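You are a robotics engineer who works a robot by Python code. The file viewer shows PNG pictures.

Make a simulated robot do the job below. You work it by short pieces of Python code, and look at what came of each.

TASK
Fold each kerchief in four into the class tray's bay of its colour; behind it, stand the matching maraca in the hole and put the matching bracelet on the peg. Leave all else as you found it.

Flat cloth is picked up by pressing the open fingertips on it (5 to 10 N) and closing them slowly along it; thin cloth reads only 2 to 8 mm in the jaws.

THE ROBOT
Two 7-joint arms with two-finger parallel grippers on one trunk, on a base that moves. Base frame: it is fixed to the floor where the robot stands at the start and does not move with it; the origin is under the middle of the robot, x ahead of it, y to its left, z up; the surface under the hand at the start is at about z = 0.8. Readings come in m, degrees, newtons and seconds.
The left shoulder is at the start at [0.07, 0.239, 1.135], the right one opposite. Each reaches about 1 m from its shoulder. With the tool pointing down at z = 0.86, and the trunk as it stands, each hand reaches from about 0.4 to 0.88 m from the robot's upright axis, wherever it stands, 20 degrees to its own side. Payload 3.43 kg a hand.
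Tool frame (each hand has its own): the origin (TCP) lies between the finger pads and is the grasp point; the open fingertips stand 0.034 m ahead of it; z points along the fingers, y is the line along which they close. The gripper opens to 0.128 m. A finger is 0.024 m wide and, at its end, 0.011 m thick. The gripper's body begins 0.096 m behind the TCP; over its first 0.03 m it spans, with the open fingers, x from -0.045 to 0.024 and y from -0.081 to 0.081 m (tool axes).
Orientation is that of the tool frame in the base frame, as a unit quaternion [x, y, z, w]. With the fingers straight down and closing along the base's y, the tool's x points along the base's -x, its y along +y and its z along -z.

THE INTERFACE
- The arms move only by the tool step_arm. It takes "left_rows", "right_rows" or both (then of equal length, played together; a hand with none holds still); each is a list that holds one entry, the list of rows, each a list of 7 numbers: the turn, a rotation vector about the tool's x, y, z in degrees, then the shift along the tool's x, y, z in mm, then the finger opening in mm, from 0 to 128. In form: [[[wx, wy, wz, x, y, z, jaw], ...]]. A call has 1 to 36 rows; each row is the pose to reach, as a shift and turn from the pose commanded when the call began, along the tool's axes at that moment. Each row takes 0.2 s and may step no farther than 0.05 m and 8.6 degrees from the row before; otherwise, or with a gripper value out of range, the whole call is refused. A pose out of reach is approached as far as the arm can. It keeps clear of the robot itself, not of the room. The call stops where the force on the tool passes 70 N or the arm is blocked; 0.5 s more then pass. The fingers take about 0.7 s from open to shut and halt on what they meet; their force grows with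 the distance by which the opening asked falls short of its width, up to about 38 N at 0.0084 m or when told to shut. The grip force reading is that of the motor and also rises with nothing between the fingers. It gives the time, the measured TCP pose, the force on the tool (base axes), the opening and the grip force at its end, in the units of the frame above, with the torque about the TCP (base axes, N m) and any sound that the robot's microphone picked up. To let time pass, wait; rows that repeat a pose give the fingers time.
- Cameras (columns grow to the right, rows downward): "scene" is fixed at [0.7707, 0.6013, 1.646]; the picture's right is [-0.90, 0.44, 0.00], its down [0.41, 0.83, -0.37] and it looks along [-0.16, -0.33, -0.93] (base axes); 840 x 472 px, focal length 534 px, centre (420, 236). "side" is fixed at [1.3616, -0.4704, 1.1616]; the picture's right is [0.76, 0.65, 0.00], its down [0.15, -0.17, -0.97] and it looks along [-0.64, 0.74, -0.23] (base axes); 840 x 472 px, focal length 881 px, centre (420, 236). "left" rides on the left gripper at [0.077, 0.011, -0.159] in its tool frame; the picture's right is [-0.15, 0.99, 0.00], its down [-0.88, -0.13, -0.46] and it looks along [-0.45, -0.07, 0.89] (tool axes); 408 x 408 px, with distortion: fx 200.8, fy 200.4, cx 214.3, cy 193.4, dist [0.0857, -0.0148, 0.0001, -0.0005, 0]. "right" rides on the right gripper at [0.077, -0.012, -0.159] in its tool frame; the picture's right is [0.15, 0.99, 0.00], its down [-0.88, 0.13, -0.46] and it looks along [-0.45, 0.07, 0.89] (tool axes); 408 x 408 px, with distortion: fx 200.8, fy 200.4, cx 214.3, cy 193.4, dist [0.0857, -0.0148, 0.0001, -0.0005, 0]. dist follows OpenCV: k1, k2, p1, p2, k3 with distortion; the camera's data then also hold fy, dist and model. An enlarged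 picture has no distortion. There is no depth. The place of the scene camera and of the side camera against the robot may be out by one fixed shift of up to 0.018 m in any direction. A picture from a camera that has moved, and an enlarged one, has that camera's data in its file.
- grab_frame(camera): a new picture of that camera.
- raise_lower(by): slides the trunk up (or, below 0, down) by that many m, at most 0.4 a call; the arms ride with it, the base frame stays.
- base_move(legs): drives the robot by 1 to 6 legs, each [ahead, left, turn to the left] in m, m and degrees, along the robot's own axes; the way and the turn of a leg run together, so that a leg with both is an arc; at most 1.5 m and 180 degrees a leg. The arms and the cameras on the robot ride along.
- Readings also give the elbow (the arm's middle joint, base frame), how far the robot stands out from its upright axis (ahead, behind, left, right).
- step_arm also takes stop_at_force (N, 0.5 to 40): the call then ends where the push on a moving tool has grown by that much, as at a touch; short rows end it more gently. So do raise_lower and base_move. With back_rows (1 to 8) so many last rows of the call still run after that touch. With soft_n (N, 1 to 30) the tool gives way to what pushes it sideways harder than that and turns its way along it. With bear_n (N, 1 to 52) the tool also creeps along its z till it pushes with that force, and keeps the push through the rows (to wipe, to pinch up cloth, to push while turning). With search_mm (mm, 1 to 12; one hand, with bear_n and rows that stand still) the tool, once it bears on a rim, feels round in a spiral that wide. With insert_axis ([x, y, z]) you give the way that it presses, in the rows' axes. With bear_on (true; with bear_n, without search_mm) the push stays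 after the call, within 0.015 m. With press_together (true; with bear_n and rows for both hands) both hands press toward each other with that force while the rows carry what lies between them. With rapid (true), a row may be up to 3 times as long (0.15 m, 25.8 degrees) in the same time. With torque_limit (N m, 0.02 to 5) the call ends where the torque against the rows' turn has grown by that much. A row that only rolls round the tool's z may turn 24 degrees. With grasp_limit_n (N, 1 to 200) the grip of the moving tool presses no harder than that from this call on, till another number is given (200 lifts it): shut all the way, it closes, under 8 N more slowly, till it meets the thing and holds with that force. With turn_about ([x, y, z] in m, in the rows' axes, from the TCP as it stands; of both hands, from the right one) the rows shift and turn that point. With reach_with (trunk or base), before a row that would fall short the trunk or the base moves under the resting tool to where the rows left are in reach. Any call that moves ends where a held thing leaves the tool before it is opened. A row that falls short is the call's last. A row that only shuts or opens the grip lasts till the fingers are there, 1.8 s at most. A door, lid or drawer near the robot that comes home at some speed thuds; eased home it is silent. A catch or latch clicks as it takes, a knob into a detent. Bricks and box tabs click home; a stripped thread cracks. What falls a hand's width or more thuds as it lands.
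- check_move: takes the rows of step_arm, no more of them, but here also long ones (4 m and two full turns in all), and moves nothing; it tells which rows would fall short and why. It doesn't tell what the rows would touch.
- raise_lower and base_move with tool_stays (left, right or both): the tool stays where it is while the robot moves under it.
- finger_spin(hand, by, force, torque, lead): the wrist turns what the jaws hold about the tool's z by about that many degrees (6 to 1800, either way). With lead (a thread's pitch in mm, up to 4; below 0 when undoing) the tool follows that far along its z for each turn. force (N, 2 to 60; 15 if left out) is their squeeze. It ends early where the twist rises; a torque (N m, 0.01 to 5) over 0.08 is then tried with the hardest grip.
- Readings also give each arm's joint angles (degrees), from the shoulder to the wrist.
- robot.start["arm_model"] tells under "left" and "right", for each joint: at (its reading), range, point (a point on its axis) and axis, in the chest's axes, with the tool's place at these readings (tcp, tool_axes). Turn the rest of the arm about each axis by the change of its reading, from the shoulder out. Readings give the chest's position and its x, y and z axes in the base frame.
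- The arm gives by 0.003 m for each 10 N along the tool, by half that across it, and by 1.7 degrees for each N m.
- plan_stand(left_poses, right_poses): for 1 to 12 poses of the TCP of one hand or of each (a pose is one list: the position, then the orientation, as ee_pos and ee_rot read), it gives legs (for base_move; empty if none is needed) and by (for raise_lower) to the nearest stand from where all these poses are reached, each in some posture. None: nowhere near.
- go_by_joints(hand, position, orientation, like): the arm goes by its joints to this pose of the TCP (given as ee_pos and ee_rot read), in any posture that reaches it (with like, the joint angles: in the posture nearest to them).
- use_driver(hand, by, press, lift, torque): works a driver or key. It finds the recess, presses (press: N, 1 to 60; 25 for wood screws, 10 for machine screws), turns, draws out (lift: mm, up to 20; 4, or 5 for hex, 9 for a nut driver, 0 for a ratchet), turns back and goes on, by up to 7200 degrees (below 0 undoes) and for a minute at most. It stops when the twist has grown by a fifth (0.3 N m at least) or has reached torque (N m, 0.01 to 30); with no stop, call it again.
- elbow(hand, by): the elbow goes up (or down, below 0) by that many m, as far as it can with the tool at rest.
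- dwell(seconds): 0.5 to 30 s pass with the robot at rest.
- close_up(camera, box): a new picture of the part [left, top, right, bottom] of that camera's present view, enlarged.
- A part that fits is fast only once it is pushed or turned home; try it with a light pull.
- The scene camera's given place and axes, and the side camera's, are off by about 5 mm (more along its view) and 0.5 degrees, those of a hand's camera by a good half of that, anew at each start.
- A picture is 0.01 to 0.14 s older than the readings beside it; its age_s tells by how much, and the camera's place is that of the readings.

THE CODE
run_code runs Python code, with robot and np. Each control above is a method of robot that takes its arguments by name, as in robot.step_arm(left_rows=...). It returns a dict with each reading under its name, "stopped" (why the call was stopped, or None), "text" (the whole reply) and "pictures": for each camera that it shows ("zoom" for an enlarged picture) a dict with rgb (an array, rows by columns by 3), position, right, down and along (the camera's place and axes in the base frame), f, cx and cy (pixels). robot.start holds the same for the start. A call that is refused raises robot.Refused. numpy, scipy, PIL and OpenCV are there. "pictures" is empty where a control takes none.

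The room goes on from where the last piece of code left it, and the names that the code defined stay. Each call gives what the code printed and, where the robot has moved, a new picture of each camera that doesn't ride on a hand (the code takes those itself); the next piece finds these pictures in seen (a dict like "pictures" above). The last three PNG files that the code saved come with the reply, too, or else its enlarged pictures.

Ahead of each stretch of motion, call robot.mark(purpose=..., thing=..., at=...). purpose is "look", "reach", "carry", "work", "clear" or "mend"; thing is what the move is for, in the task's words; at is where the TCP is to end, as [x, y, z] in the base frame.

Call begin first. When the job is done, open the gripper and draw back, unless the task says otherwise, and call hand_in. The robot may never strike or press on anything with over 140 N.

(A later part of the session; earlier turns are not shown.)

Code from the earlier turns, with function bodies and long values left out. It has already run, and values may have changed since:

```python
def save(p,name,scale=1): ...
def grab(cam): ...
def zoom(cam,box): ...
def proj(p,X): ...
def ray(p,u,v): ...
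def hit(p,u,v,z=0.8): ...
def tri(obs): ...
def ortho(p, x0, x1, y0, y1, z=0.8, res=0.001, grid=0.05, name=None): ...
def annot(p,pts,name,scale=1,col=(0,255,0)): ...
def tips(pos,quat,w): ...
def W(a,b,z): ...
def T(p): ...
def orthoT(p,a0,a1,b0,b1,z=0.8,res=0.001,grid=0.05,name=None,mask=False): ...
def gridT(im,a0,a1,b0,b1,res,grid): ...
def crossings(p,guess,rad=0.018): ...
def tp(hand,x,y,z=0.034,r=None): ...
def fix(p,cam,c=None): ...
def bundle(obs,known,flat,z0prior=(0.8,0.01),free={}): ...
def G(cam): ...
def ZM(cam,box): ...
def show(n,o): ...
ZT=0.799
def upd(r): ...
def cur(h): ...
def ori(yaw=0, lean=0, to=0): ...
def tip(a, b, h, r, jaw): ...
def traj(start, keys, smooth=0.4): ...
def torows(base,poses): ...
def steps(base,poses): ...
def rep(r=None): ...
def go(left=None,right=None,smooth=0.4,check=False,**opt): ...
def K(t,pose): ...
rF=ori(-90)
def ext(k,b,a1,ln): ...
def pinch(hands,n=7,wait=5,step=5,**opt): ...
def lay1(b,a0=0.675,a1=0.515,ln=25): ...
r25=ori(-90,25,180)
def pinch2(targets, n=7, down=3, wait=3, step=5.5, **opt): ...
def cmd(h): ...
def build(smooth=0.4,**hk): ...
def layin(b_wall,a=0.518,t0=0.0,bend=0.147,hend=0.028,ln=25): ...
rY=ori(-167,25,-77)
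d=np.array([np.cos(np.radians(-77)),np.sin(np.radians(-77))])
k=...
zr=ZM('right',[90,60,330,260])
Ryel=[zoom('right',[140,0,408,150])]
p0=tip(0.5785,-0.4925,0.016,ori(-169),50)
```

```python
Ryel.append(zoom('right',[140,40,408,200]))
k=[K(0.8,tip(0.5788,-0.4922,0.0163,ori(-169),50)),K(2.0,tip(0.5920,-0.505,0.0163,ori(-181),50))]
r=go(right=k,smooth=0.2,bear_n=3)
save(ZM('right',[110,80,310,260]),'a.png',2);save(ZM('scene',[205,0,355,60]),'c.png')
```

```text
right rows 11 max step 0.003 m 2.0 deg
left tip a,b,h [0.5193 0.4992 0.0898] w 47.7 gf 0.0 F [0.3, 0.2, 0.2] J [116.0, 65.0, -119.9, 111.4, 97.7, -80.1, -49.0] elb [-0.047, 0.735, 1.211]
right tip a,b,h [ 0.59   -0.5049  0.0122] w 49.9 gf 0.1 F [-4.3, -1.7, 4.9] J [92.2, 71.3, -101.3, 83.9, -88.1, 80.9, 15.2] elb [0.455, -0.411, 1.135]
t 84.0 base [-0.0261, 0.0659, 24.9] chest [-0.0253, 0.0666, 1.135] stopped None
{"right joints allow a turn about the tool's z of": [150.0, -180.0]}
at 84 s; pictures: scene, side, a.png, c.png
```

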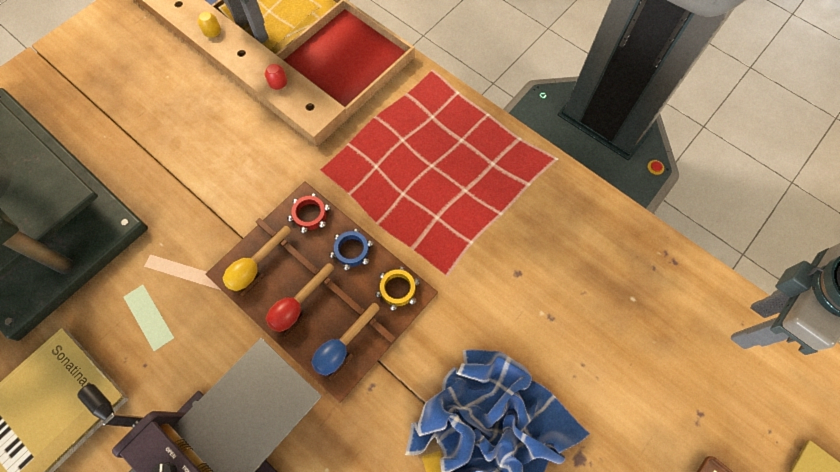

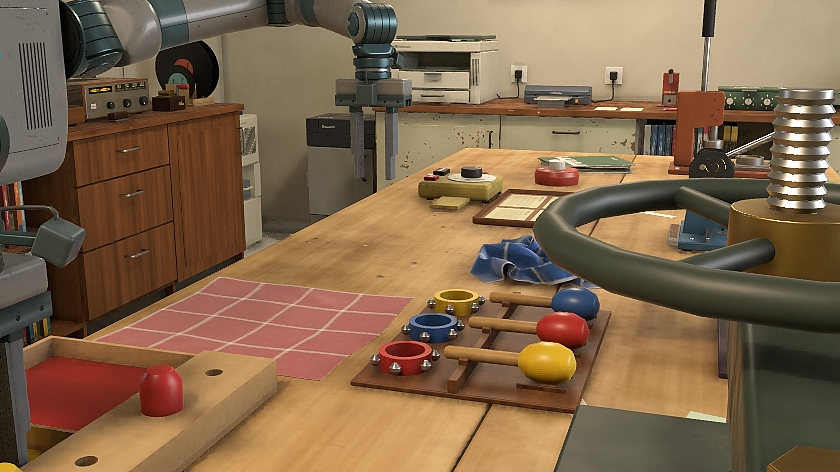

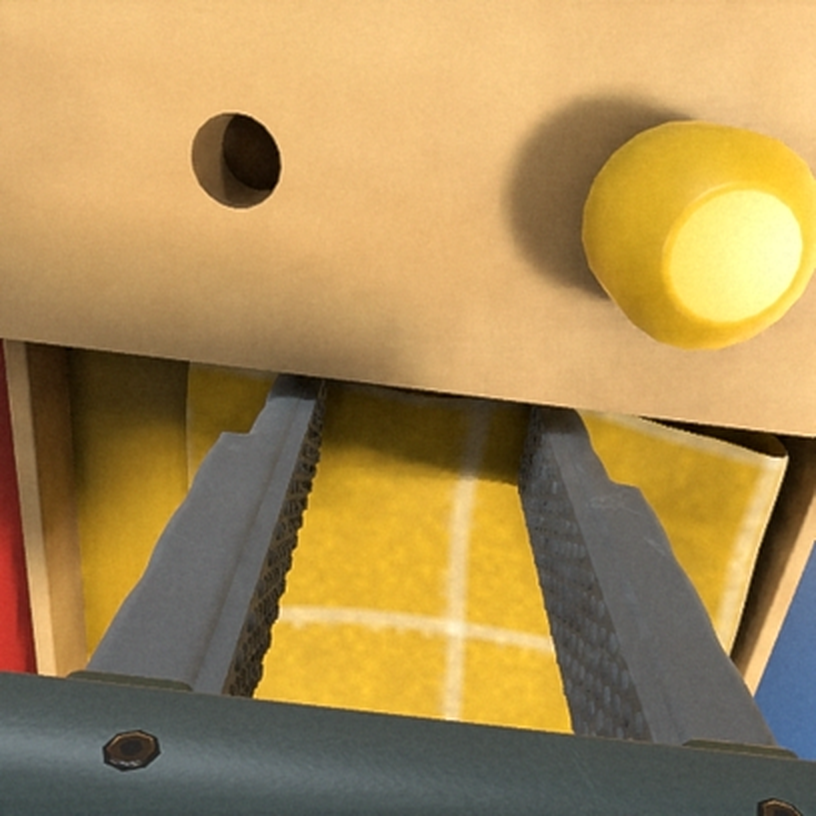

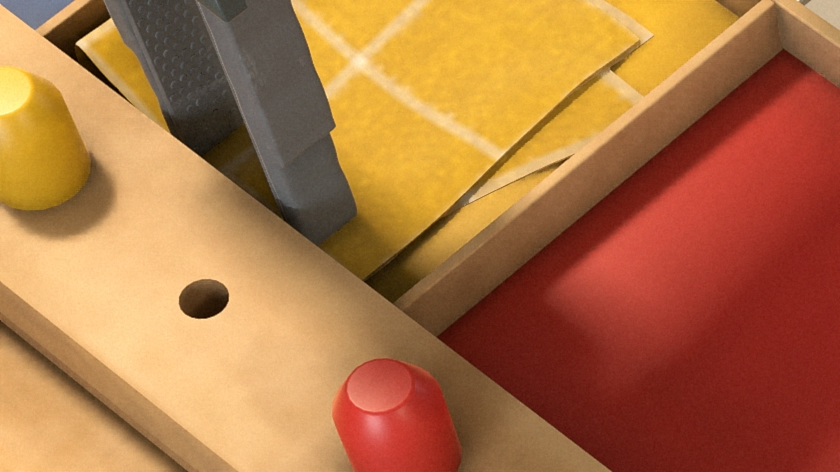

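```python
k=[K(0.3,tip(0.5885,-0.505,0.03,ori(-181),50)),K(0.7,tip(0.575,-0.50,0.075,ori(-175),50)),K(1.5,tip(0.53,-0.41,0.12,ori(-150),48))]
robot.mark(purpose='clear',thing='yellow kerchief',at=k[-1][1].round(3).tolist())
r=go(right=k)
zr=ZM('right',[170,40,400,270])
orthoT(zr,0.40,0.64,-0.62,-0.39,z=0.812,res=0.0003,grid=0.02,name='a.png');save(zr,'b.png',2);save(ZM('scene',[205,0,355,60]),'c.png')
```

```text
right rows 10 max step 0.028 m 6.3 deg
left tip a,b,h [0.5197 0.4992 0.0896] w 47.7 gf 0.1 F [0.4, 0.5, 0.5] J [116.0, 65.0, -120.0, 111.5, 97.7, -80.1, -49.0] elb [-0.047, 0.735, 1.212]
right tip a,b,h [ 0.5319 -0.4097  0.1195] w 47.0 gf 0.1 F [0.4, -0.9, -0.3] J [102.5, 75.1, -96.7, 106.7, -85.6, 93.9, 3.6] elb [0.432, -0.433, 1.163]
t 86.4 base [-0.0261, 0.0659, 24.9] chest [-0.0244, 0.0668, 1.1354] stopped None
{"right joints allow a turn about the tool's z of": [160.0, -170.0]}
at 86 s; pictures: scene, side, a.png, b.png, c.png
```

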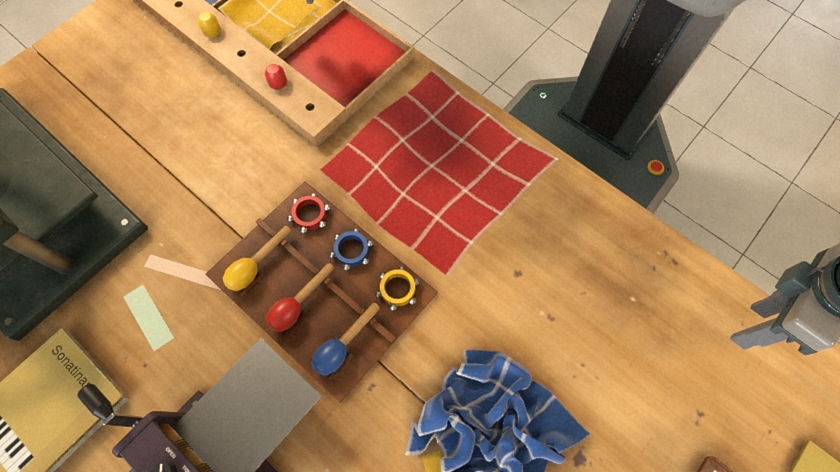

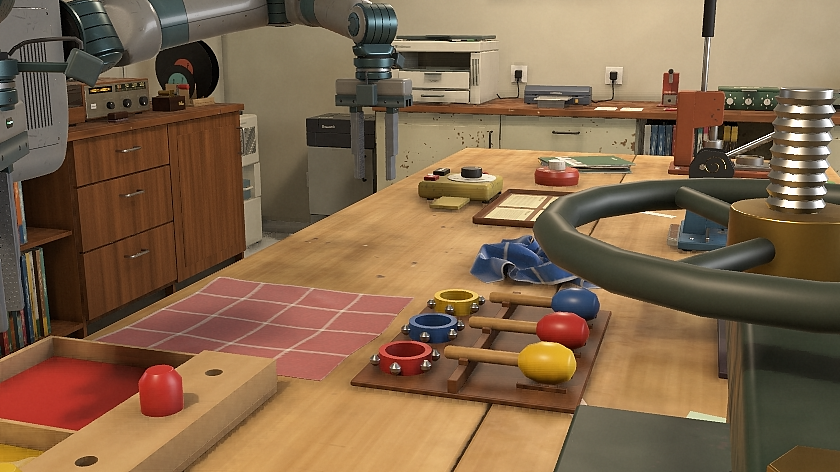

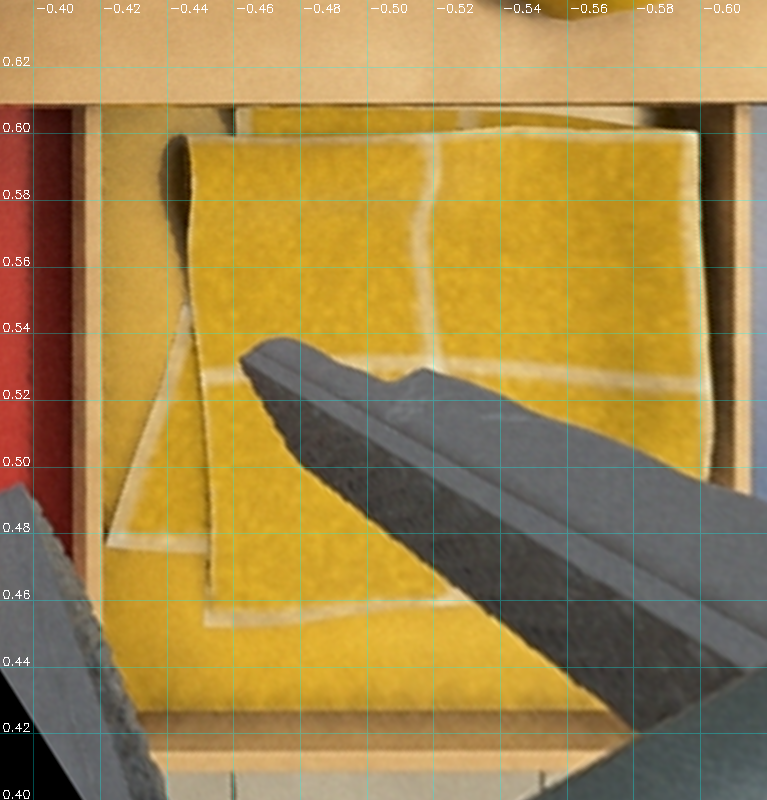

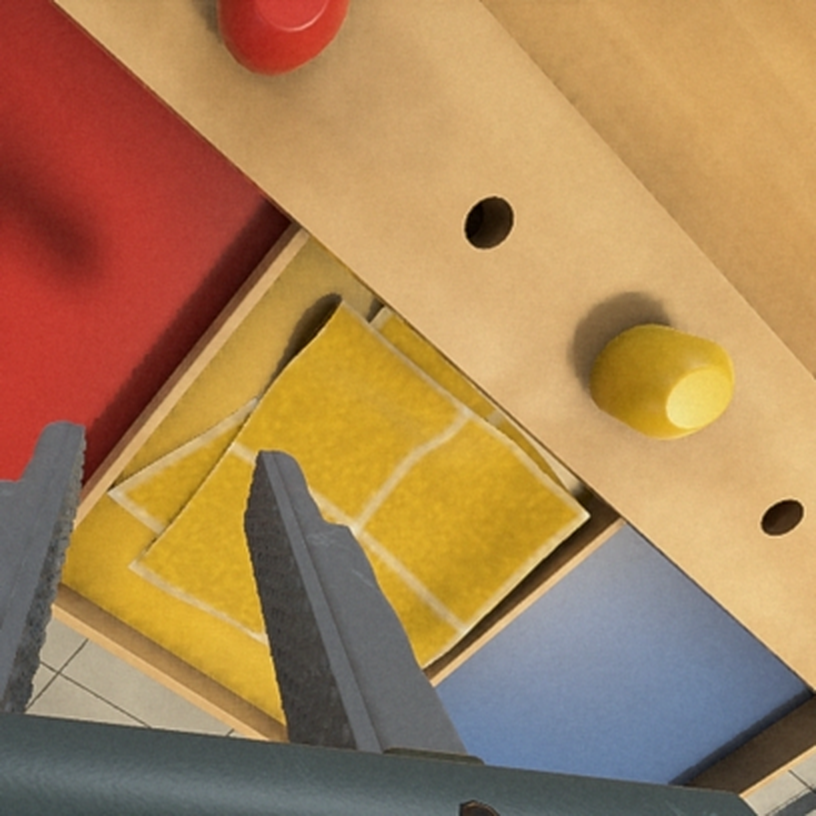

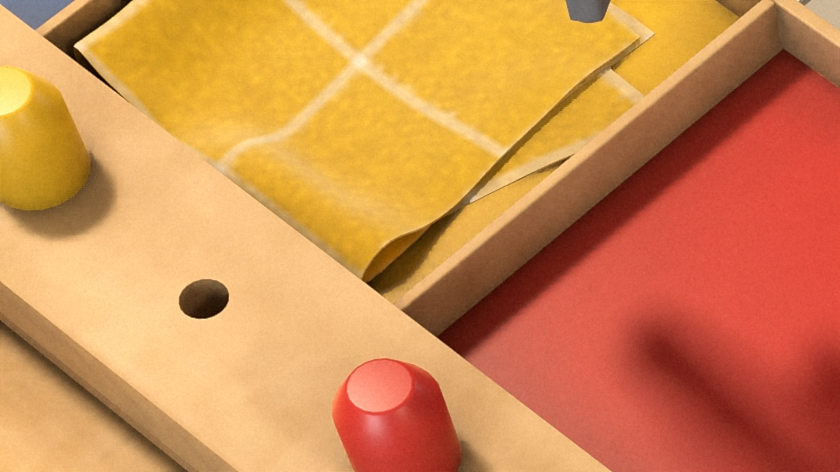

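```python
kl=[K(2.0,tip(0.574,0.075,0.045,rF,48)),K(2.4,tip(0.5755,0.065,0.006,rF,48))]
kr=[K(1.7,tip(0.570,-0.16,0.06,rF,48)),K(2.0,tip(0.572,-0.147,0.035,rF,48)),K(2.4,tip(0.572,-0.145,0.006,rF,48))]
go(kl+ext([],0.065,0.515,25)[:0],kr,check=True)
robot.mark(purpose='reach',thing='red kerchief',at=kr[-1][1].round(3).tolist())
r=go(kl,kr)
save(G('left'),'a.png',1.5);save(G('right'),'b.png',1.5)
```

```text
left rows 14 max step 0.043 m 0.0 deg
right rows 14 max step 0.031 m 7.1 deg
every row is in reach
left rows 14 max step 0.043 m 0.0 deg
right rows 14 max step 0.031 m 7.1 deg
left tip a,b,h [0.5773 0.066  0.0058] w 47.7 gf 0.1 F [0.0, 0.4, 0.4] J [100.5, 9.7, -113.5, 95.0, 98.7, -67.8, -10.0] elb [0.301, 0.528, 1.2]
right tip a,b,h [ 0.5724 -0.146   0.0058] w 47.0 gf 0.0 F [-0.1, -0.3, 0.8] J [91.1, 45.3, -100.7, 110.6, -92.9, 80.6, -22.6] elb [0.549, -0.243, 1.136]
t 90.3 base [-0.0261, 0.0659, 24.9] chest [-0.0226, 0.0665, 1.1351] stopped None
{"left joints allow a turn about the tool's z of": [160.0, -200.0], "right joints allow a turn about the tool's z of": [190.0, -140.0]}
at 90 s; pictures: scene, side, a.png, b.png
```

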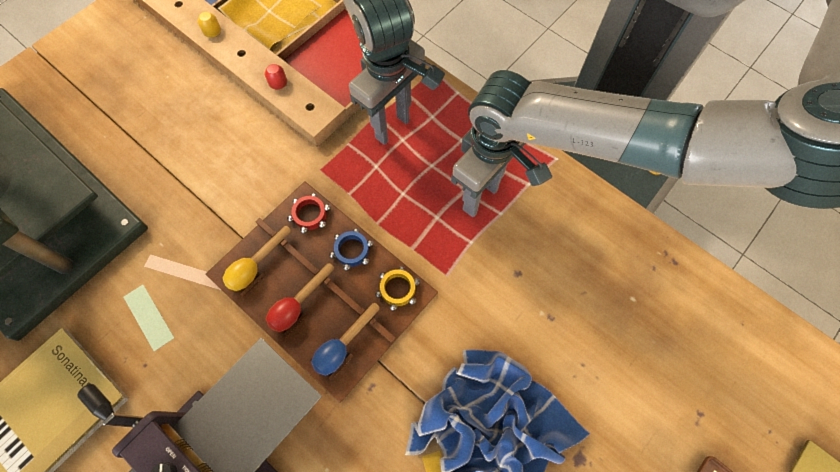

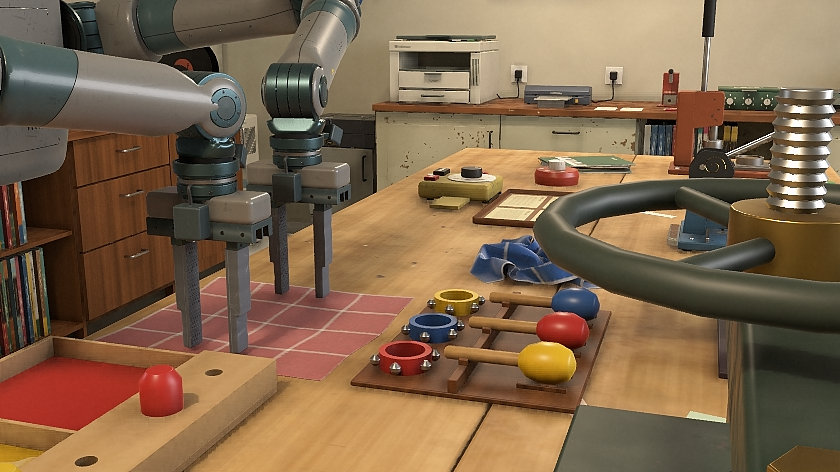

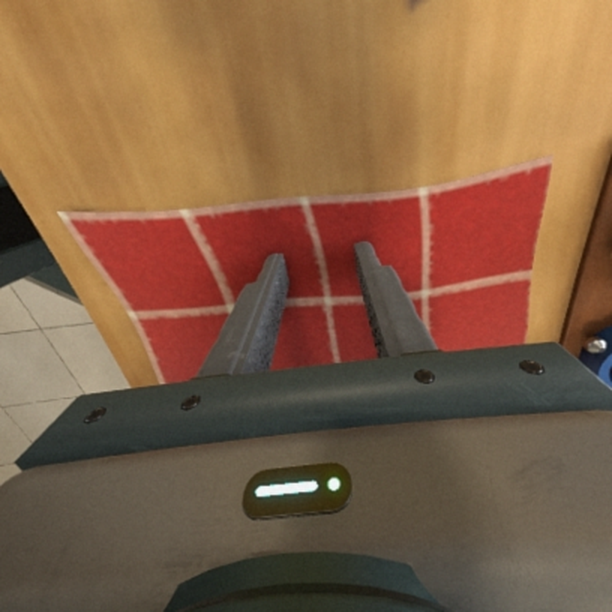

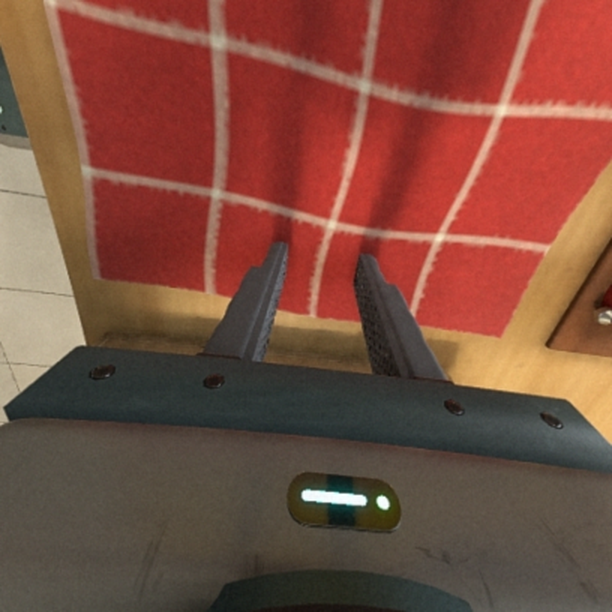

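```python
robot.mark(purpose='work',thing='red kerchief',at=tip(0.572,-0.145,0.002,rF,48)[0].round(3).tolist())
r=pinch2({'left':tip(0.5755,0.066,0.0055,rF,48),'right':tip(0.572,-0.146,0.0055,rF,48)},down=0,wait=4)
wl,wr=cur('left')[2],cur('right')[2]
save(G('left'),'a.png',1.5)
if 1.2<wl<4 and 1.2<wr<4:
    bl,br=T(cur('left')[0])[1],T(cur('right')[0])[1]
    kl=[K(0.3,tip(0.577,bl,0.02,rF,0)),K(1.6,tip(0.675,bl,0.148,rF,0))]
    kr=[K(0.3,tip(0.574,br,0.02,rF,0)),K(1.6,tip(0.675,br,0.148,rF,0))]
    robot.mark(purpose='work',thing='red kerchief',at=kr[-1][1].round(3).tolist())
    r=go(kl,kr)
    go(lay1(bl),lay1(br),check=True)
save(ZM('side',[180,150,500,400]),'c.png')
```

```text
left tip a,b,h [0.5754 0.0669 0.0013] w 1.9 gf 20.7 F [1.3, -0.5, 7.3] J [99.7, 10.1, -113.3, 95.2, 98.0, -67.6, -10.2] elb [0.3, 0.531, 1.195]
right tip a,b,h [ 0.5719 -0.1447  0.002 ] w 1.9 gf 20.7 F [-1.0, -1.1, 7.2] J [90.5, 45.4, -100.6, 110.7, -93.6, 80.1, -22.4] elb [0.549, -0.243, 1.132]
t 99.7 base [-0.0261, 0.0659, 24.9] chest [-0.0239, 0.066, 1.1352] stopped None
{"left joints allow a turn about the tool's z of": [160.0, -200.0], "right joints allow a turn about the tool's z of": [190.0, -150.0]}
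left rows 10 max step 0.025 m 0.1 deg
right rows 10 max step 0.025 m 0.1 deg
left tip a,b,h [0.6761 0.0671 0.1476] w 1.9 gf 20.5 F [-0.3, -0.4, -0.3] J [106.4, 6.5, -104.9, 71.5, 109.6, -83.2, -30.2] elb [0.304, 0.502, 1.249]
right tip a,b,h [ 0.675  -0.1445  0.1481] w 1.9 gf 20.3 F [-0.3, -0.2, -0.3] J [100.7, 37.4, -94.0, 88.0, -81.7, 92.8, -38.0] elb [0.556, -0.187, 1.2]
t 102.4 base [-0.0261, 0.0659, 24.9] chest [-0.0221, 0.0667, 1.1354] stopped None
{"left joints allow a turn about the tool's z of": [140.0, -220.0], "right joints allow a turn about the tool's z of": [210.0, -130.0]}
left rows 14 max step 0.020 m 2.6 deg
right rows 14 max step 0.020 m 2.6 deg
every row is in reach
at 103 s; pictures: scene, side, a.png, c.png
```

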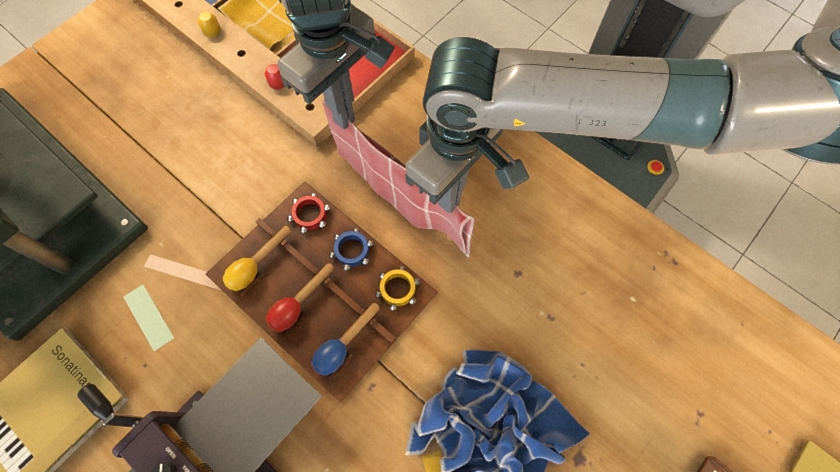

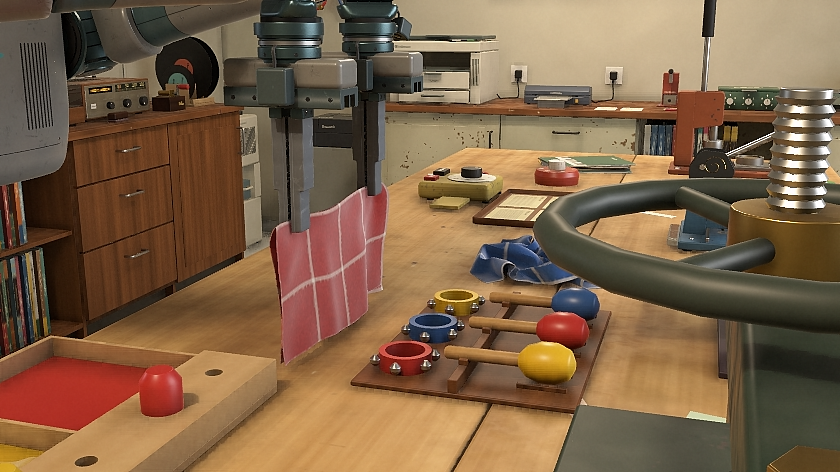

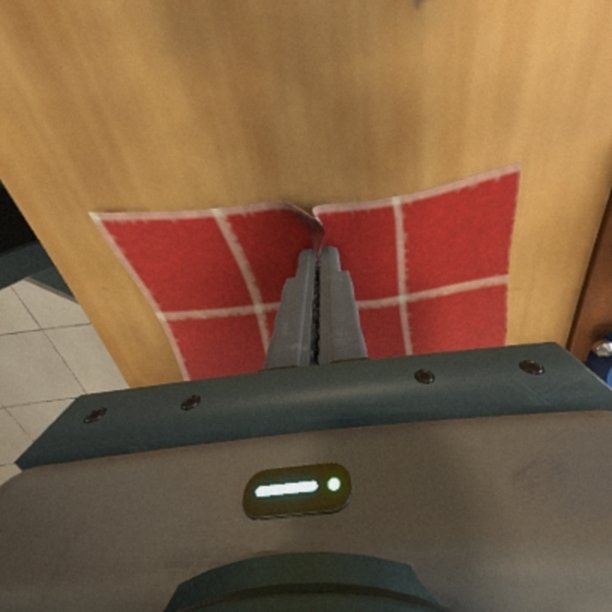

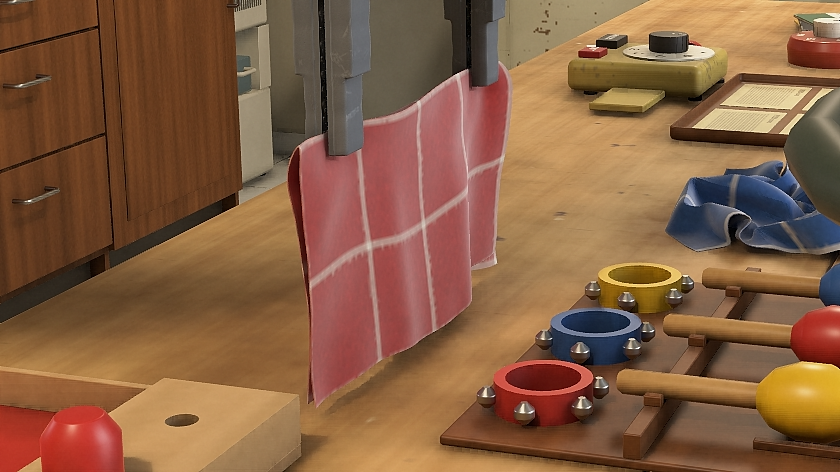

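```python
kl=lay1(bl);kr=lay1(br)
robot.mark(purpose='work',thing='red kerchief',at=kr[-1][1].round(3).tolist())
r=go(kl,kr)
orthoT(ZM('scene',[300,60,600,280]),0.42,0.72,-0.25,0.17,res=0.0005,name='a.png');save(ZM('side',[80,230,420,400]),'c.png')
```

```text
left rows 14 max step 0.020 m 2.6 deg
right rows 14 max step 0.020 m 2.6 deg
left tip a,b,h [0.5144 0.067  0.0132] w 1.9 gf 20.3 F [1.4, 0.9, -1.7] J [105.7, 6.3, -119.5, 124.4, 63.8, -70.4, 33.4] elb [0.306, 0.504, 1.236]
right tip a,b,h [ 0.5152 -0.1443  0.0128] w 1.9 gf 20.3 F [0.3, 0.4, -0.1] J [87.8, 52.3, -103.9, 140.9, -128.5, 82.7, 5.3] elb [0.531, -0.292, 1.117]
t 105.9 base [-0.0261, 0.0659, 24.9] chest [-0.0232, 0.066, 1.1354] stopped None
{"left joints allow a turn about the tool's z of": [230.0, -170.0], "right joints allow a turn about the tool's z of": [190.0, -200.0]}
at 106 s; pictures: scene, side, a.png, c.png
```

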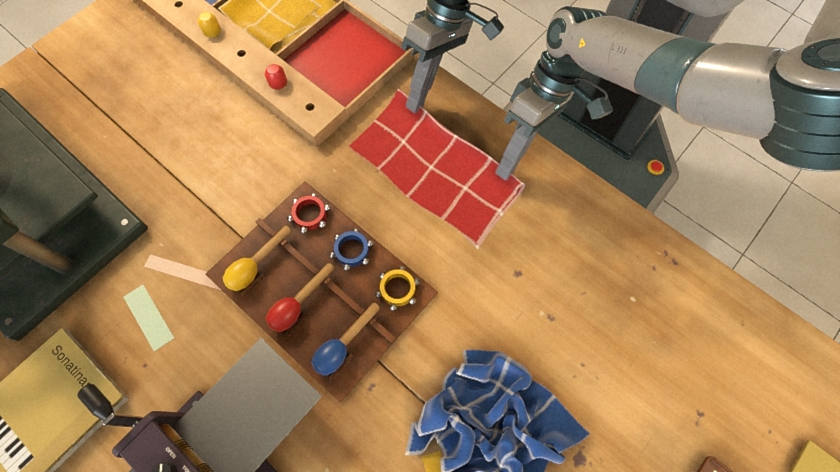

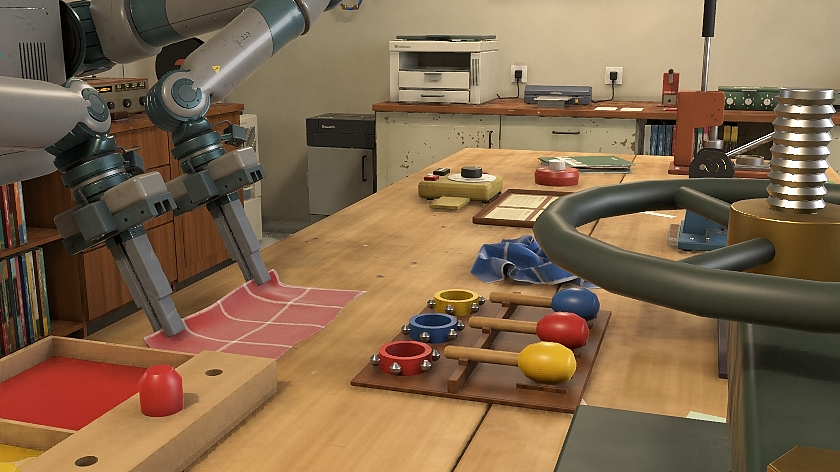

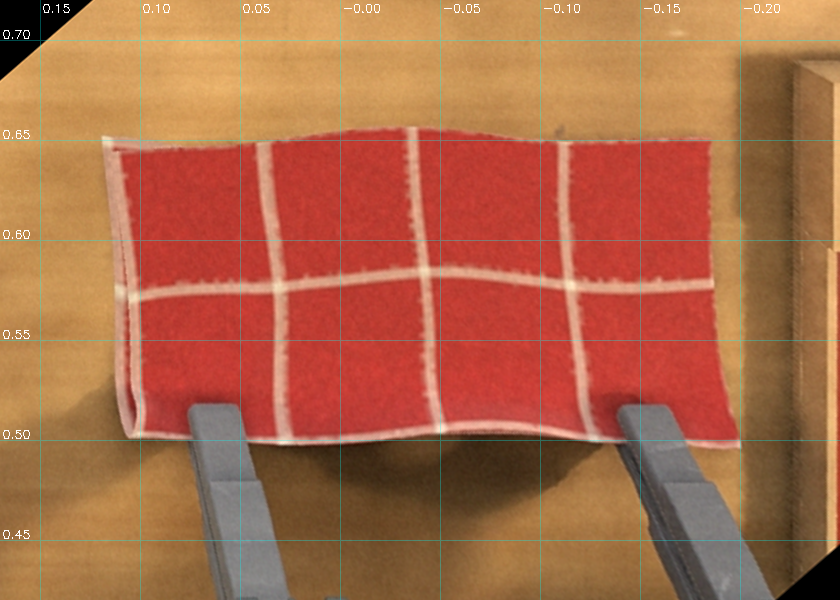

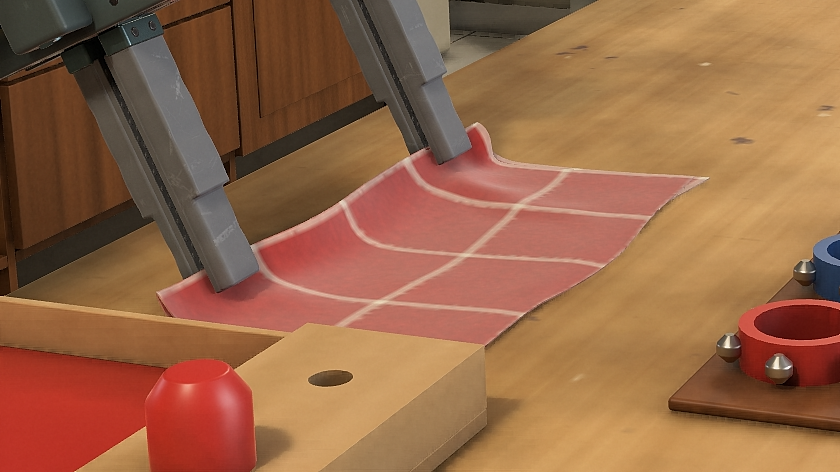

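```python
rL=ori(0); rR=ori(-180,15,0)
kl=[K(0.3,tip(0.513,bl,0.013,r25,22)),K(0.9,tip(0.492,bl,0.045,ori(-90,18,180),24)),K(1.4,tip(0.49,bl+0.01,0.06,ori(-72,12,180),32)),K(3.0,tip(0.495,0.03,0.055,ori(-10,3,180),42)),K(3.8,tip(0.507,-0.040,0.035,rL,42))]
kr=[K(0.3,tip(0.5145,br,0.013,r25,22)),K(0.9,tip(0.494,br,0.045,ori(-90,18,180),24)),K(1.4,tip(0.51,br-0.005,0.07,ori(-106,9,180),35)),K(3.0,tip(0.61,-0.13,0.085,ori(-168,8,0),60)),K(3.8,tip(0.615,-0.045,0.075,rR,64))]
go(kl,kr,check=True)
```

```text
left rows 21 max step 0.019 m 7.8 deg
right rows 21 max step 0.022 m 8.0 deg
every row is in reach
at 106 s; pictures: scene, side
```

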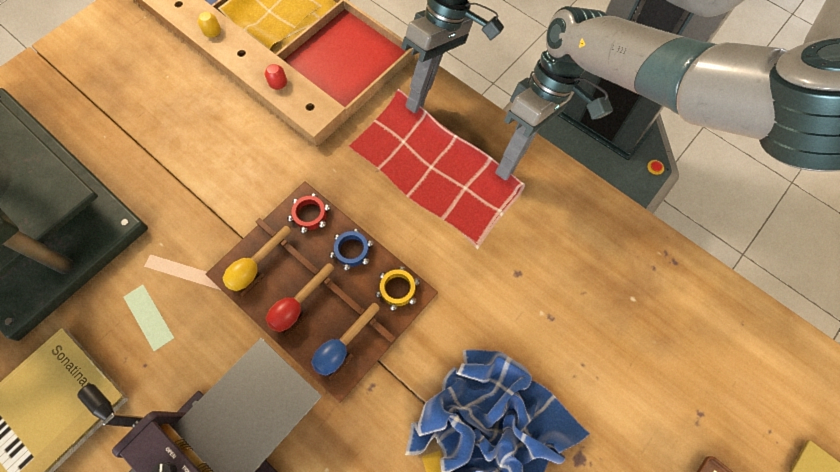

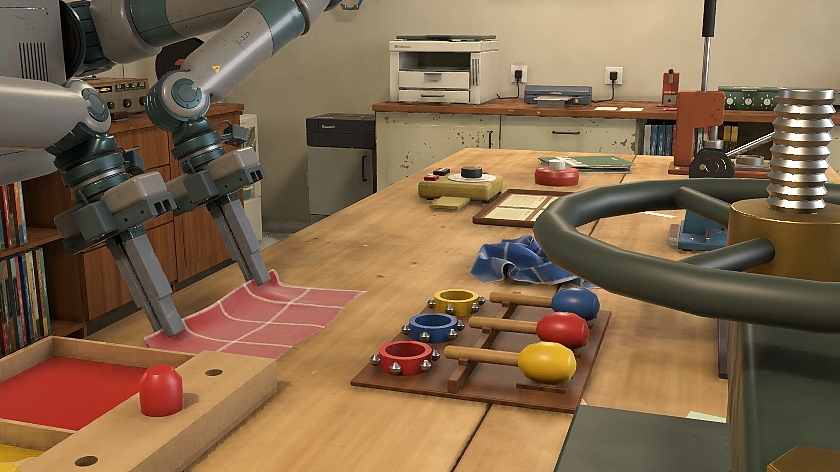

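```python
robot.mark(purpose='reach',thing='red kerchief',at=kl[-1][1].round(3).tolist())
r=go(kl,kr)
orthoT(G('left'),0.44,0.70,-0.22,0.14,z=ZT+0.004,res=0.0004,grid=0.02,name='a.png');orthoT(G('right'),0.44,0.70,-0.22,0.14,z=ZT+0.004,res=0.0004,grid=0.02,name='b.png');save(ZM('side',[80,230,420,400]),'c.png')
```

```text
left rows 21 max step 0.019 m 7.8 deg
right rows 21 max step 0.022 m 8.0 deg
left tip a,b,h [ 0.5066 -0.04    0.0355] w 39.8 gf 0.1 F [-0.7, 0.7, 0.2] J [101.9, -1.8, -108.1, 96.6, 99.6, -70.6, 93.0] elb [0.335, 0.448, 1.213]
right tip a,b,h [ 0.6148 -0.0445  0.0748] w 63.8 gf 0.0 F [0.5, -1.0, 0.1] J [94.0, 26.5, -96.1, 84.4, -73.6, 93.8, 59.2] elb [0.565, -0.103, 1.159]
t 110.6 base [-0.0261, 0.0659, 24.9] chest [-0.0223, 0.0666, 1.1346] stopped None
{"left joints allow a turn about the tool's z of": [260.0, -80.0], "right joints allow a turn about the tool's z of": [130.0, -230.0]}
at 111 s; pictures: scene, side, a.png, b.png, c.png
```

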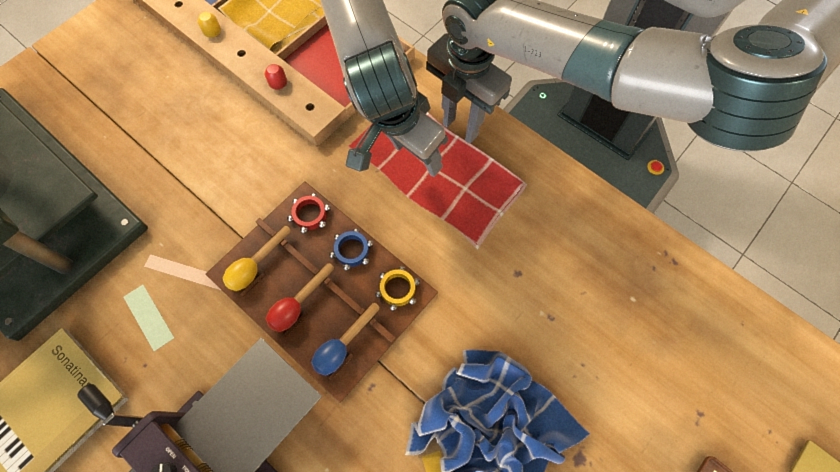

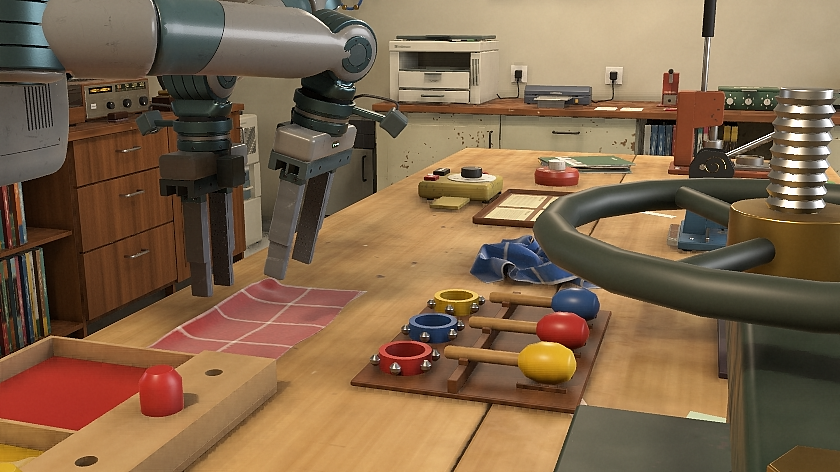

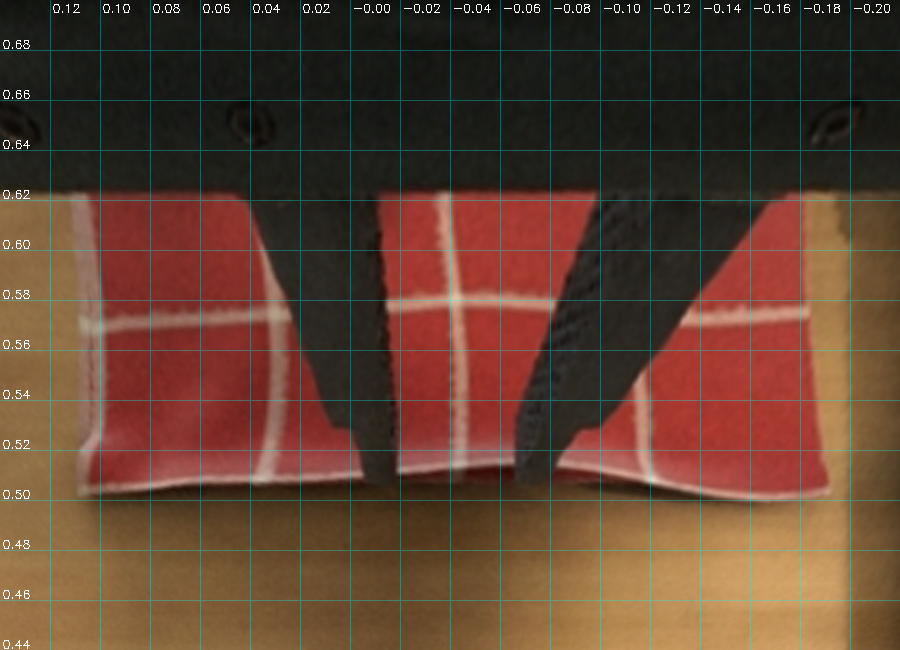

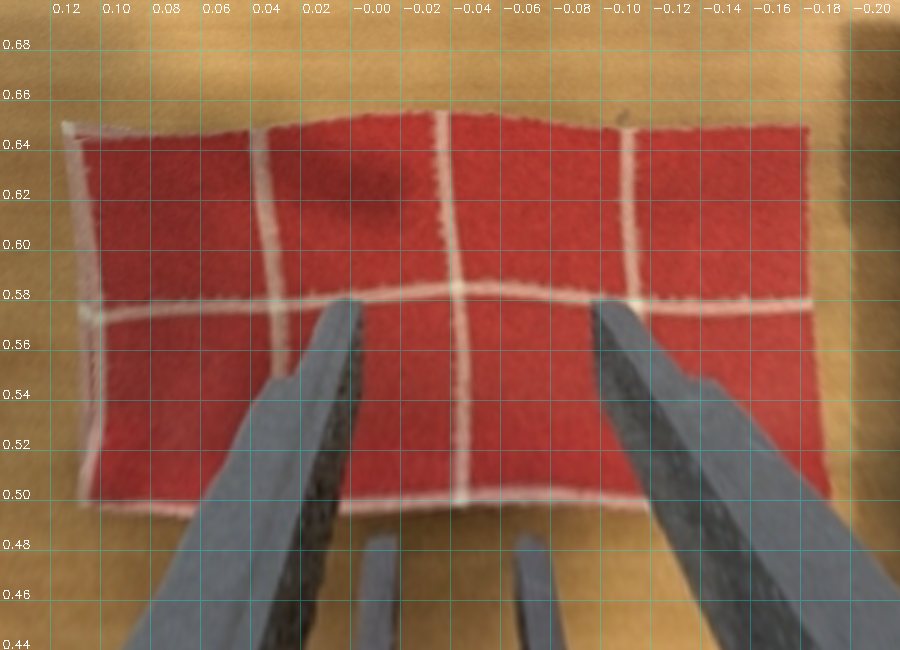

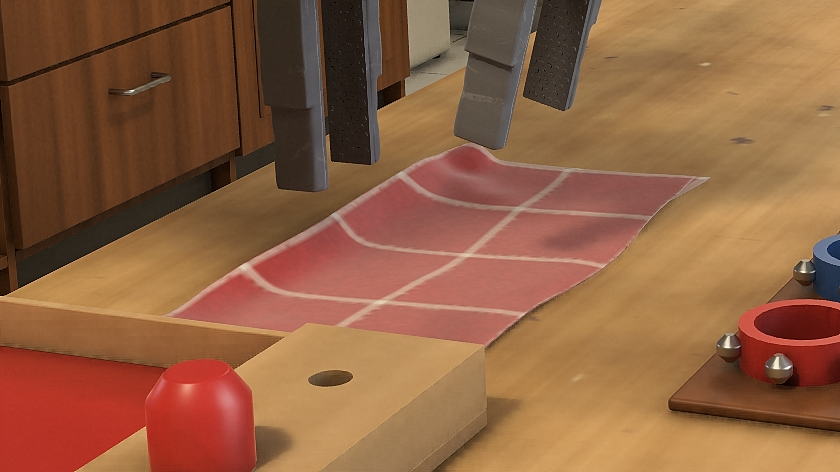

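```python
kl=[K(0.4,tip(0.516,-0.042,0.021,rL,44)),K(1.0,tip(0.508,-0.042,0.006,rL,44))]
robot.mark(purpose='work',thing='red kerchief',at=kl[-1][1].round(3).tolist())
r=go(kl,smooth=0.2)
save(ZM('left',[90,80,330,260]),'a.png',1.5)
orthoT(G('right'),0.44,0.70,-0.22,0.14,z=ZT+0.004,res=0.0004,grid=0.02,name='b.png');save(ZM('side',[80,230,420,400]),'c.png')
```

```text
left rows 6 max step 0.009 m 0.2 deg
left tip a,b,h [ 0.5085 -0.0419  0.0057] w 42.9 gf 0.0 F [0.2, 0.0, 0.4] J [99.8, -2.5, -110.4, 95.4, 98.1, -68.3, 92.7] elb [0.339, 0.445, 1.196]
right tip a,b,h [ 0.6149 -0.0446  0.0745] w 63.8 gf 0.1 F [0.4, -1.0, 0.0] J [94.0, 26.5, -96.1, 84.5, -73.6, 93.7, 59.2] elb [0.565, -0.103, 1.159]
t 112.2 base [-0.0261, 0.0659, 24.9] chest [-0.0223, 0.0666, 1.1344] stopped None
{"left joints allow a turn about the tool's z of": [260.0, -80.0]}
at 112 s; pictures: scene, side, a.png, b.png, c.png
```

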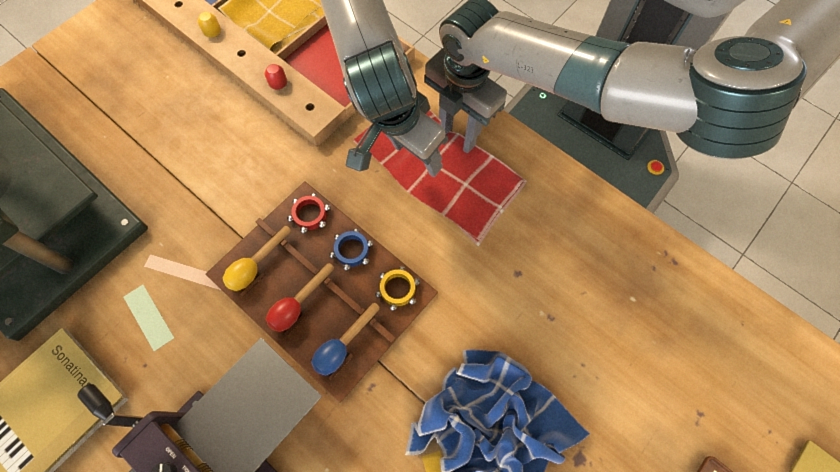

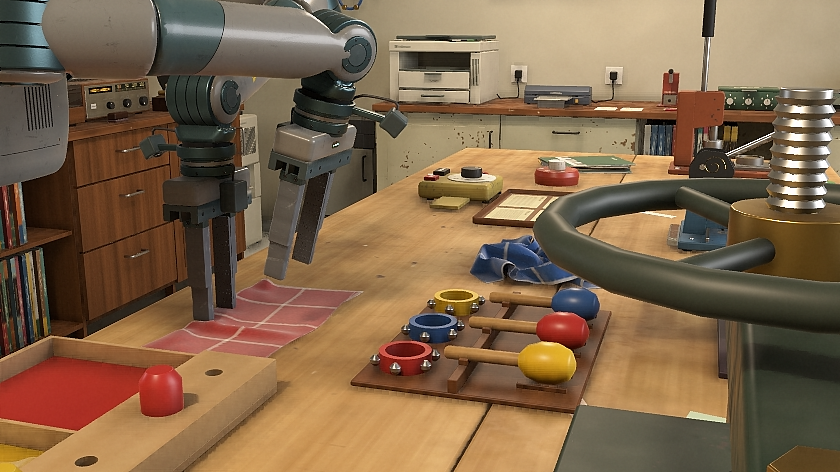

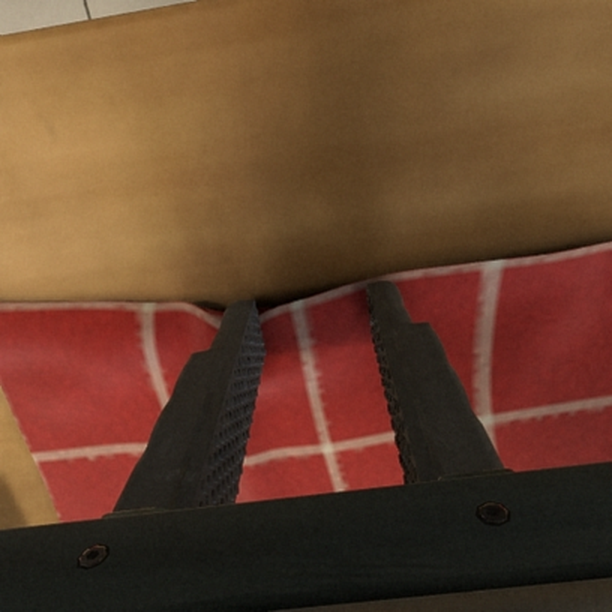

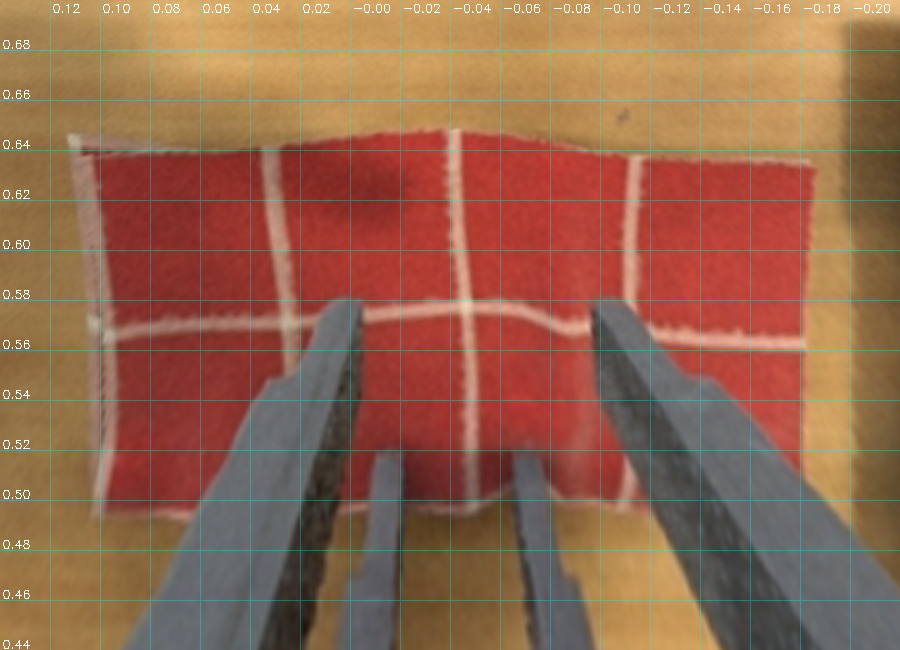

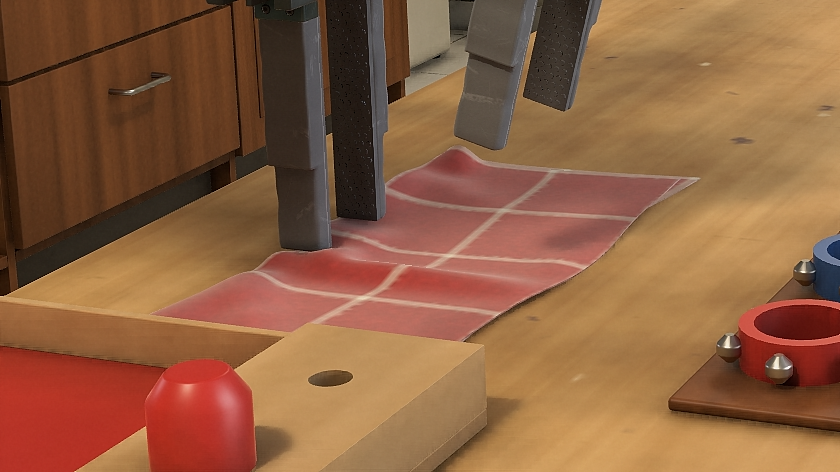

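```python
r=go([K(0.3,tip(0.507,-0.046,0.008,rL,46))],smooth=0.1)
orthoT(G('right'),0.44,0.70,-0.22,0.14,z=ZT+0.004,res=0.0004,grid=0.02,name='b.png');save(ZM('left',[90,80,330,260]),'a.png',1.5)
```

```text
left rows 2 max step 0.003 m 0.2 deg
left tip a,b,h [ 0.5071 -0.0457  0.0076] w 45.9 gf 0.1 F [0.0, 0.1, 0.3] J [99.8, -3.0, -110.1, 95.0, 98.4, -68.6, 92.8] elb [0.34, 0.441, 1.196]
right tip a,b,h [ 0.6148 -0.0446  0.0745] w 63.8 gf 0.2 F [0.6, -1.3, 0.3] J [94.0, 26.5, -96.1, 84.5, -73.6, 93.7, 59.2] elb [0.565, -0.103, 1.159]
t 113.0 base [-0.0261, 0.0659, 24.9] chest [-0.0223, 0.0665, 1.1344] stopped None
{"left joints allow a turn about the tool's z of": [260.0, -80.0]}
at 113 s; pictures: scene, side, b.png, a.png
```

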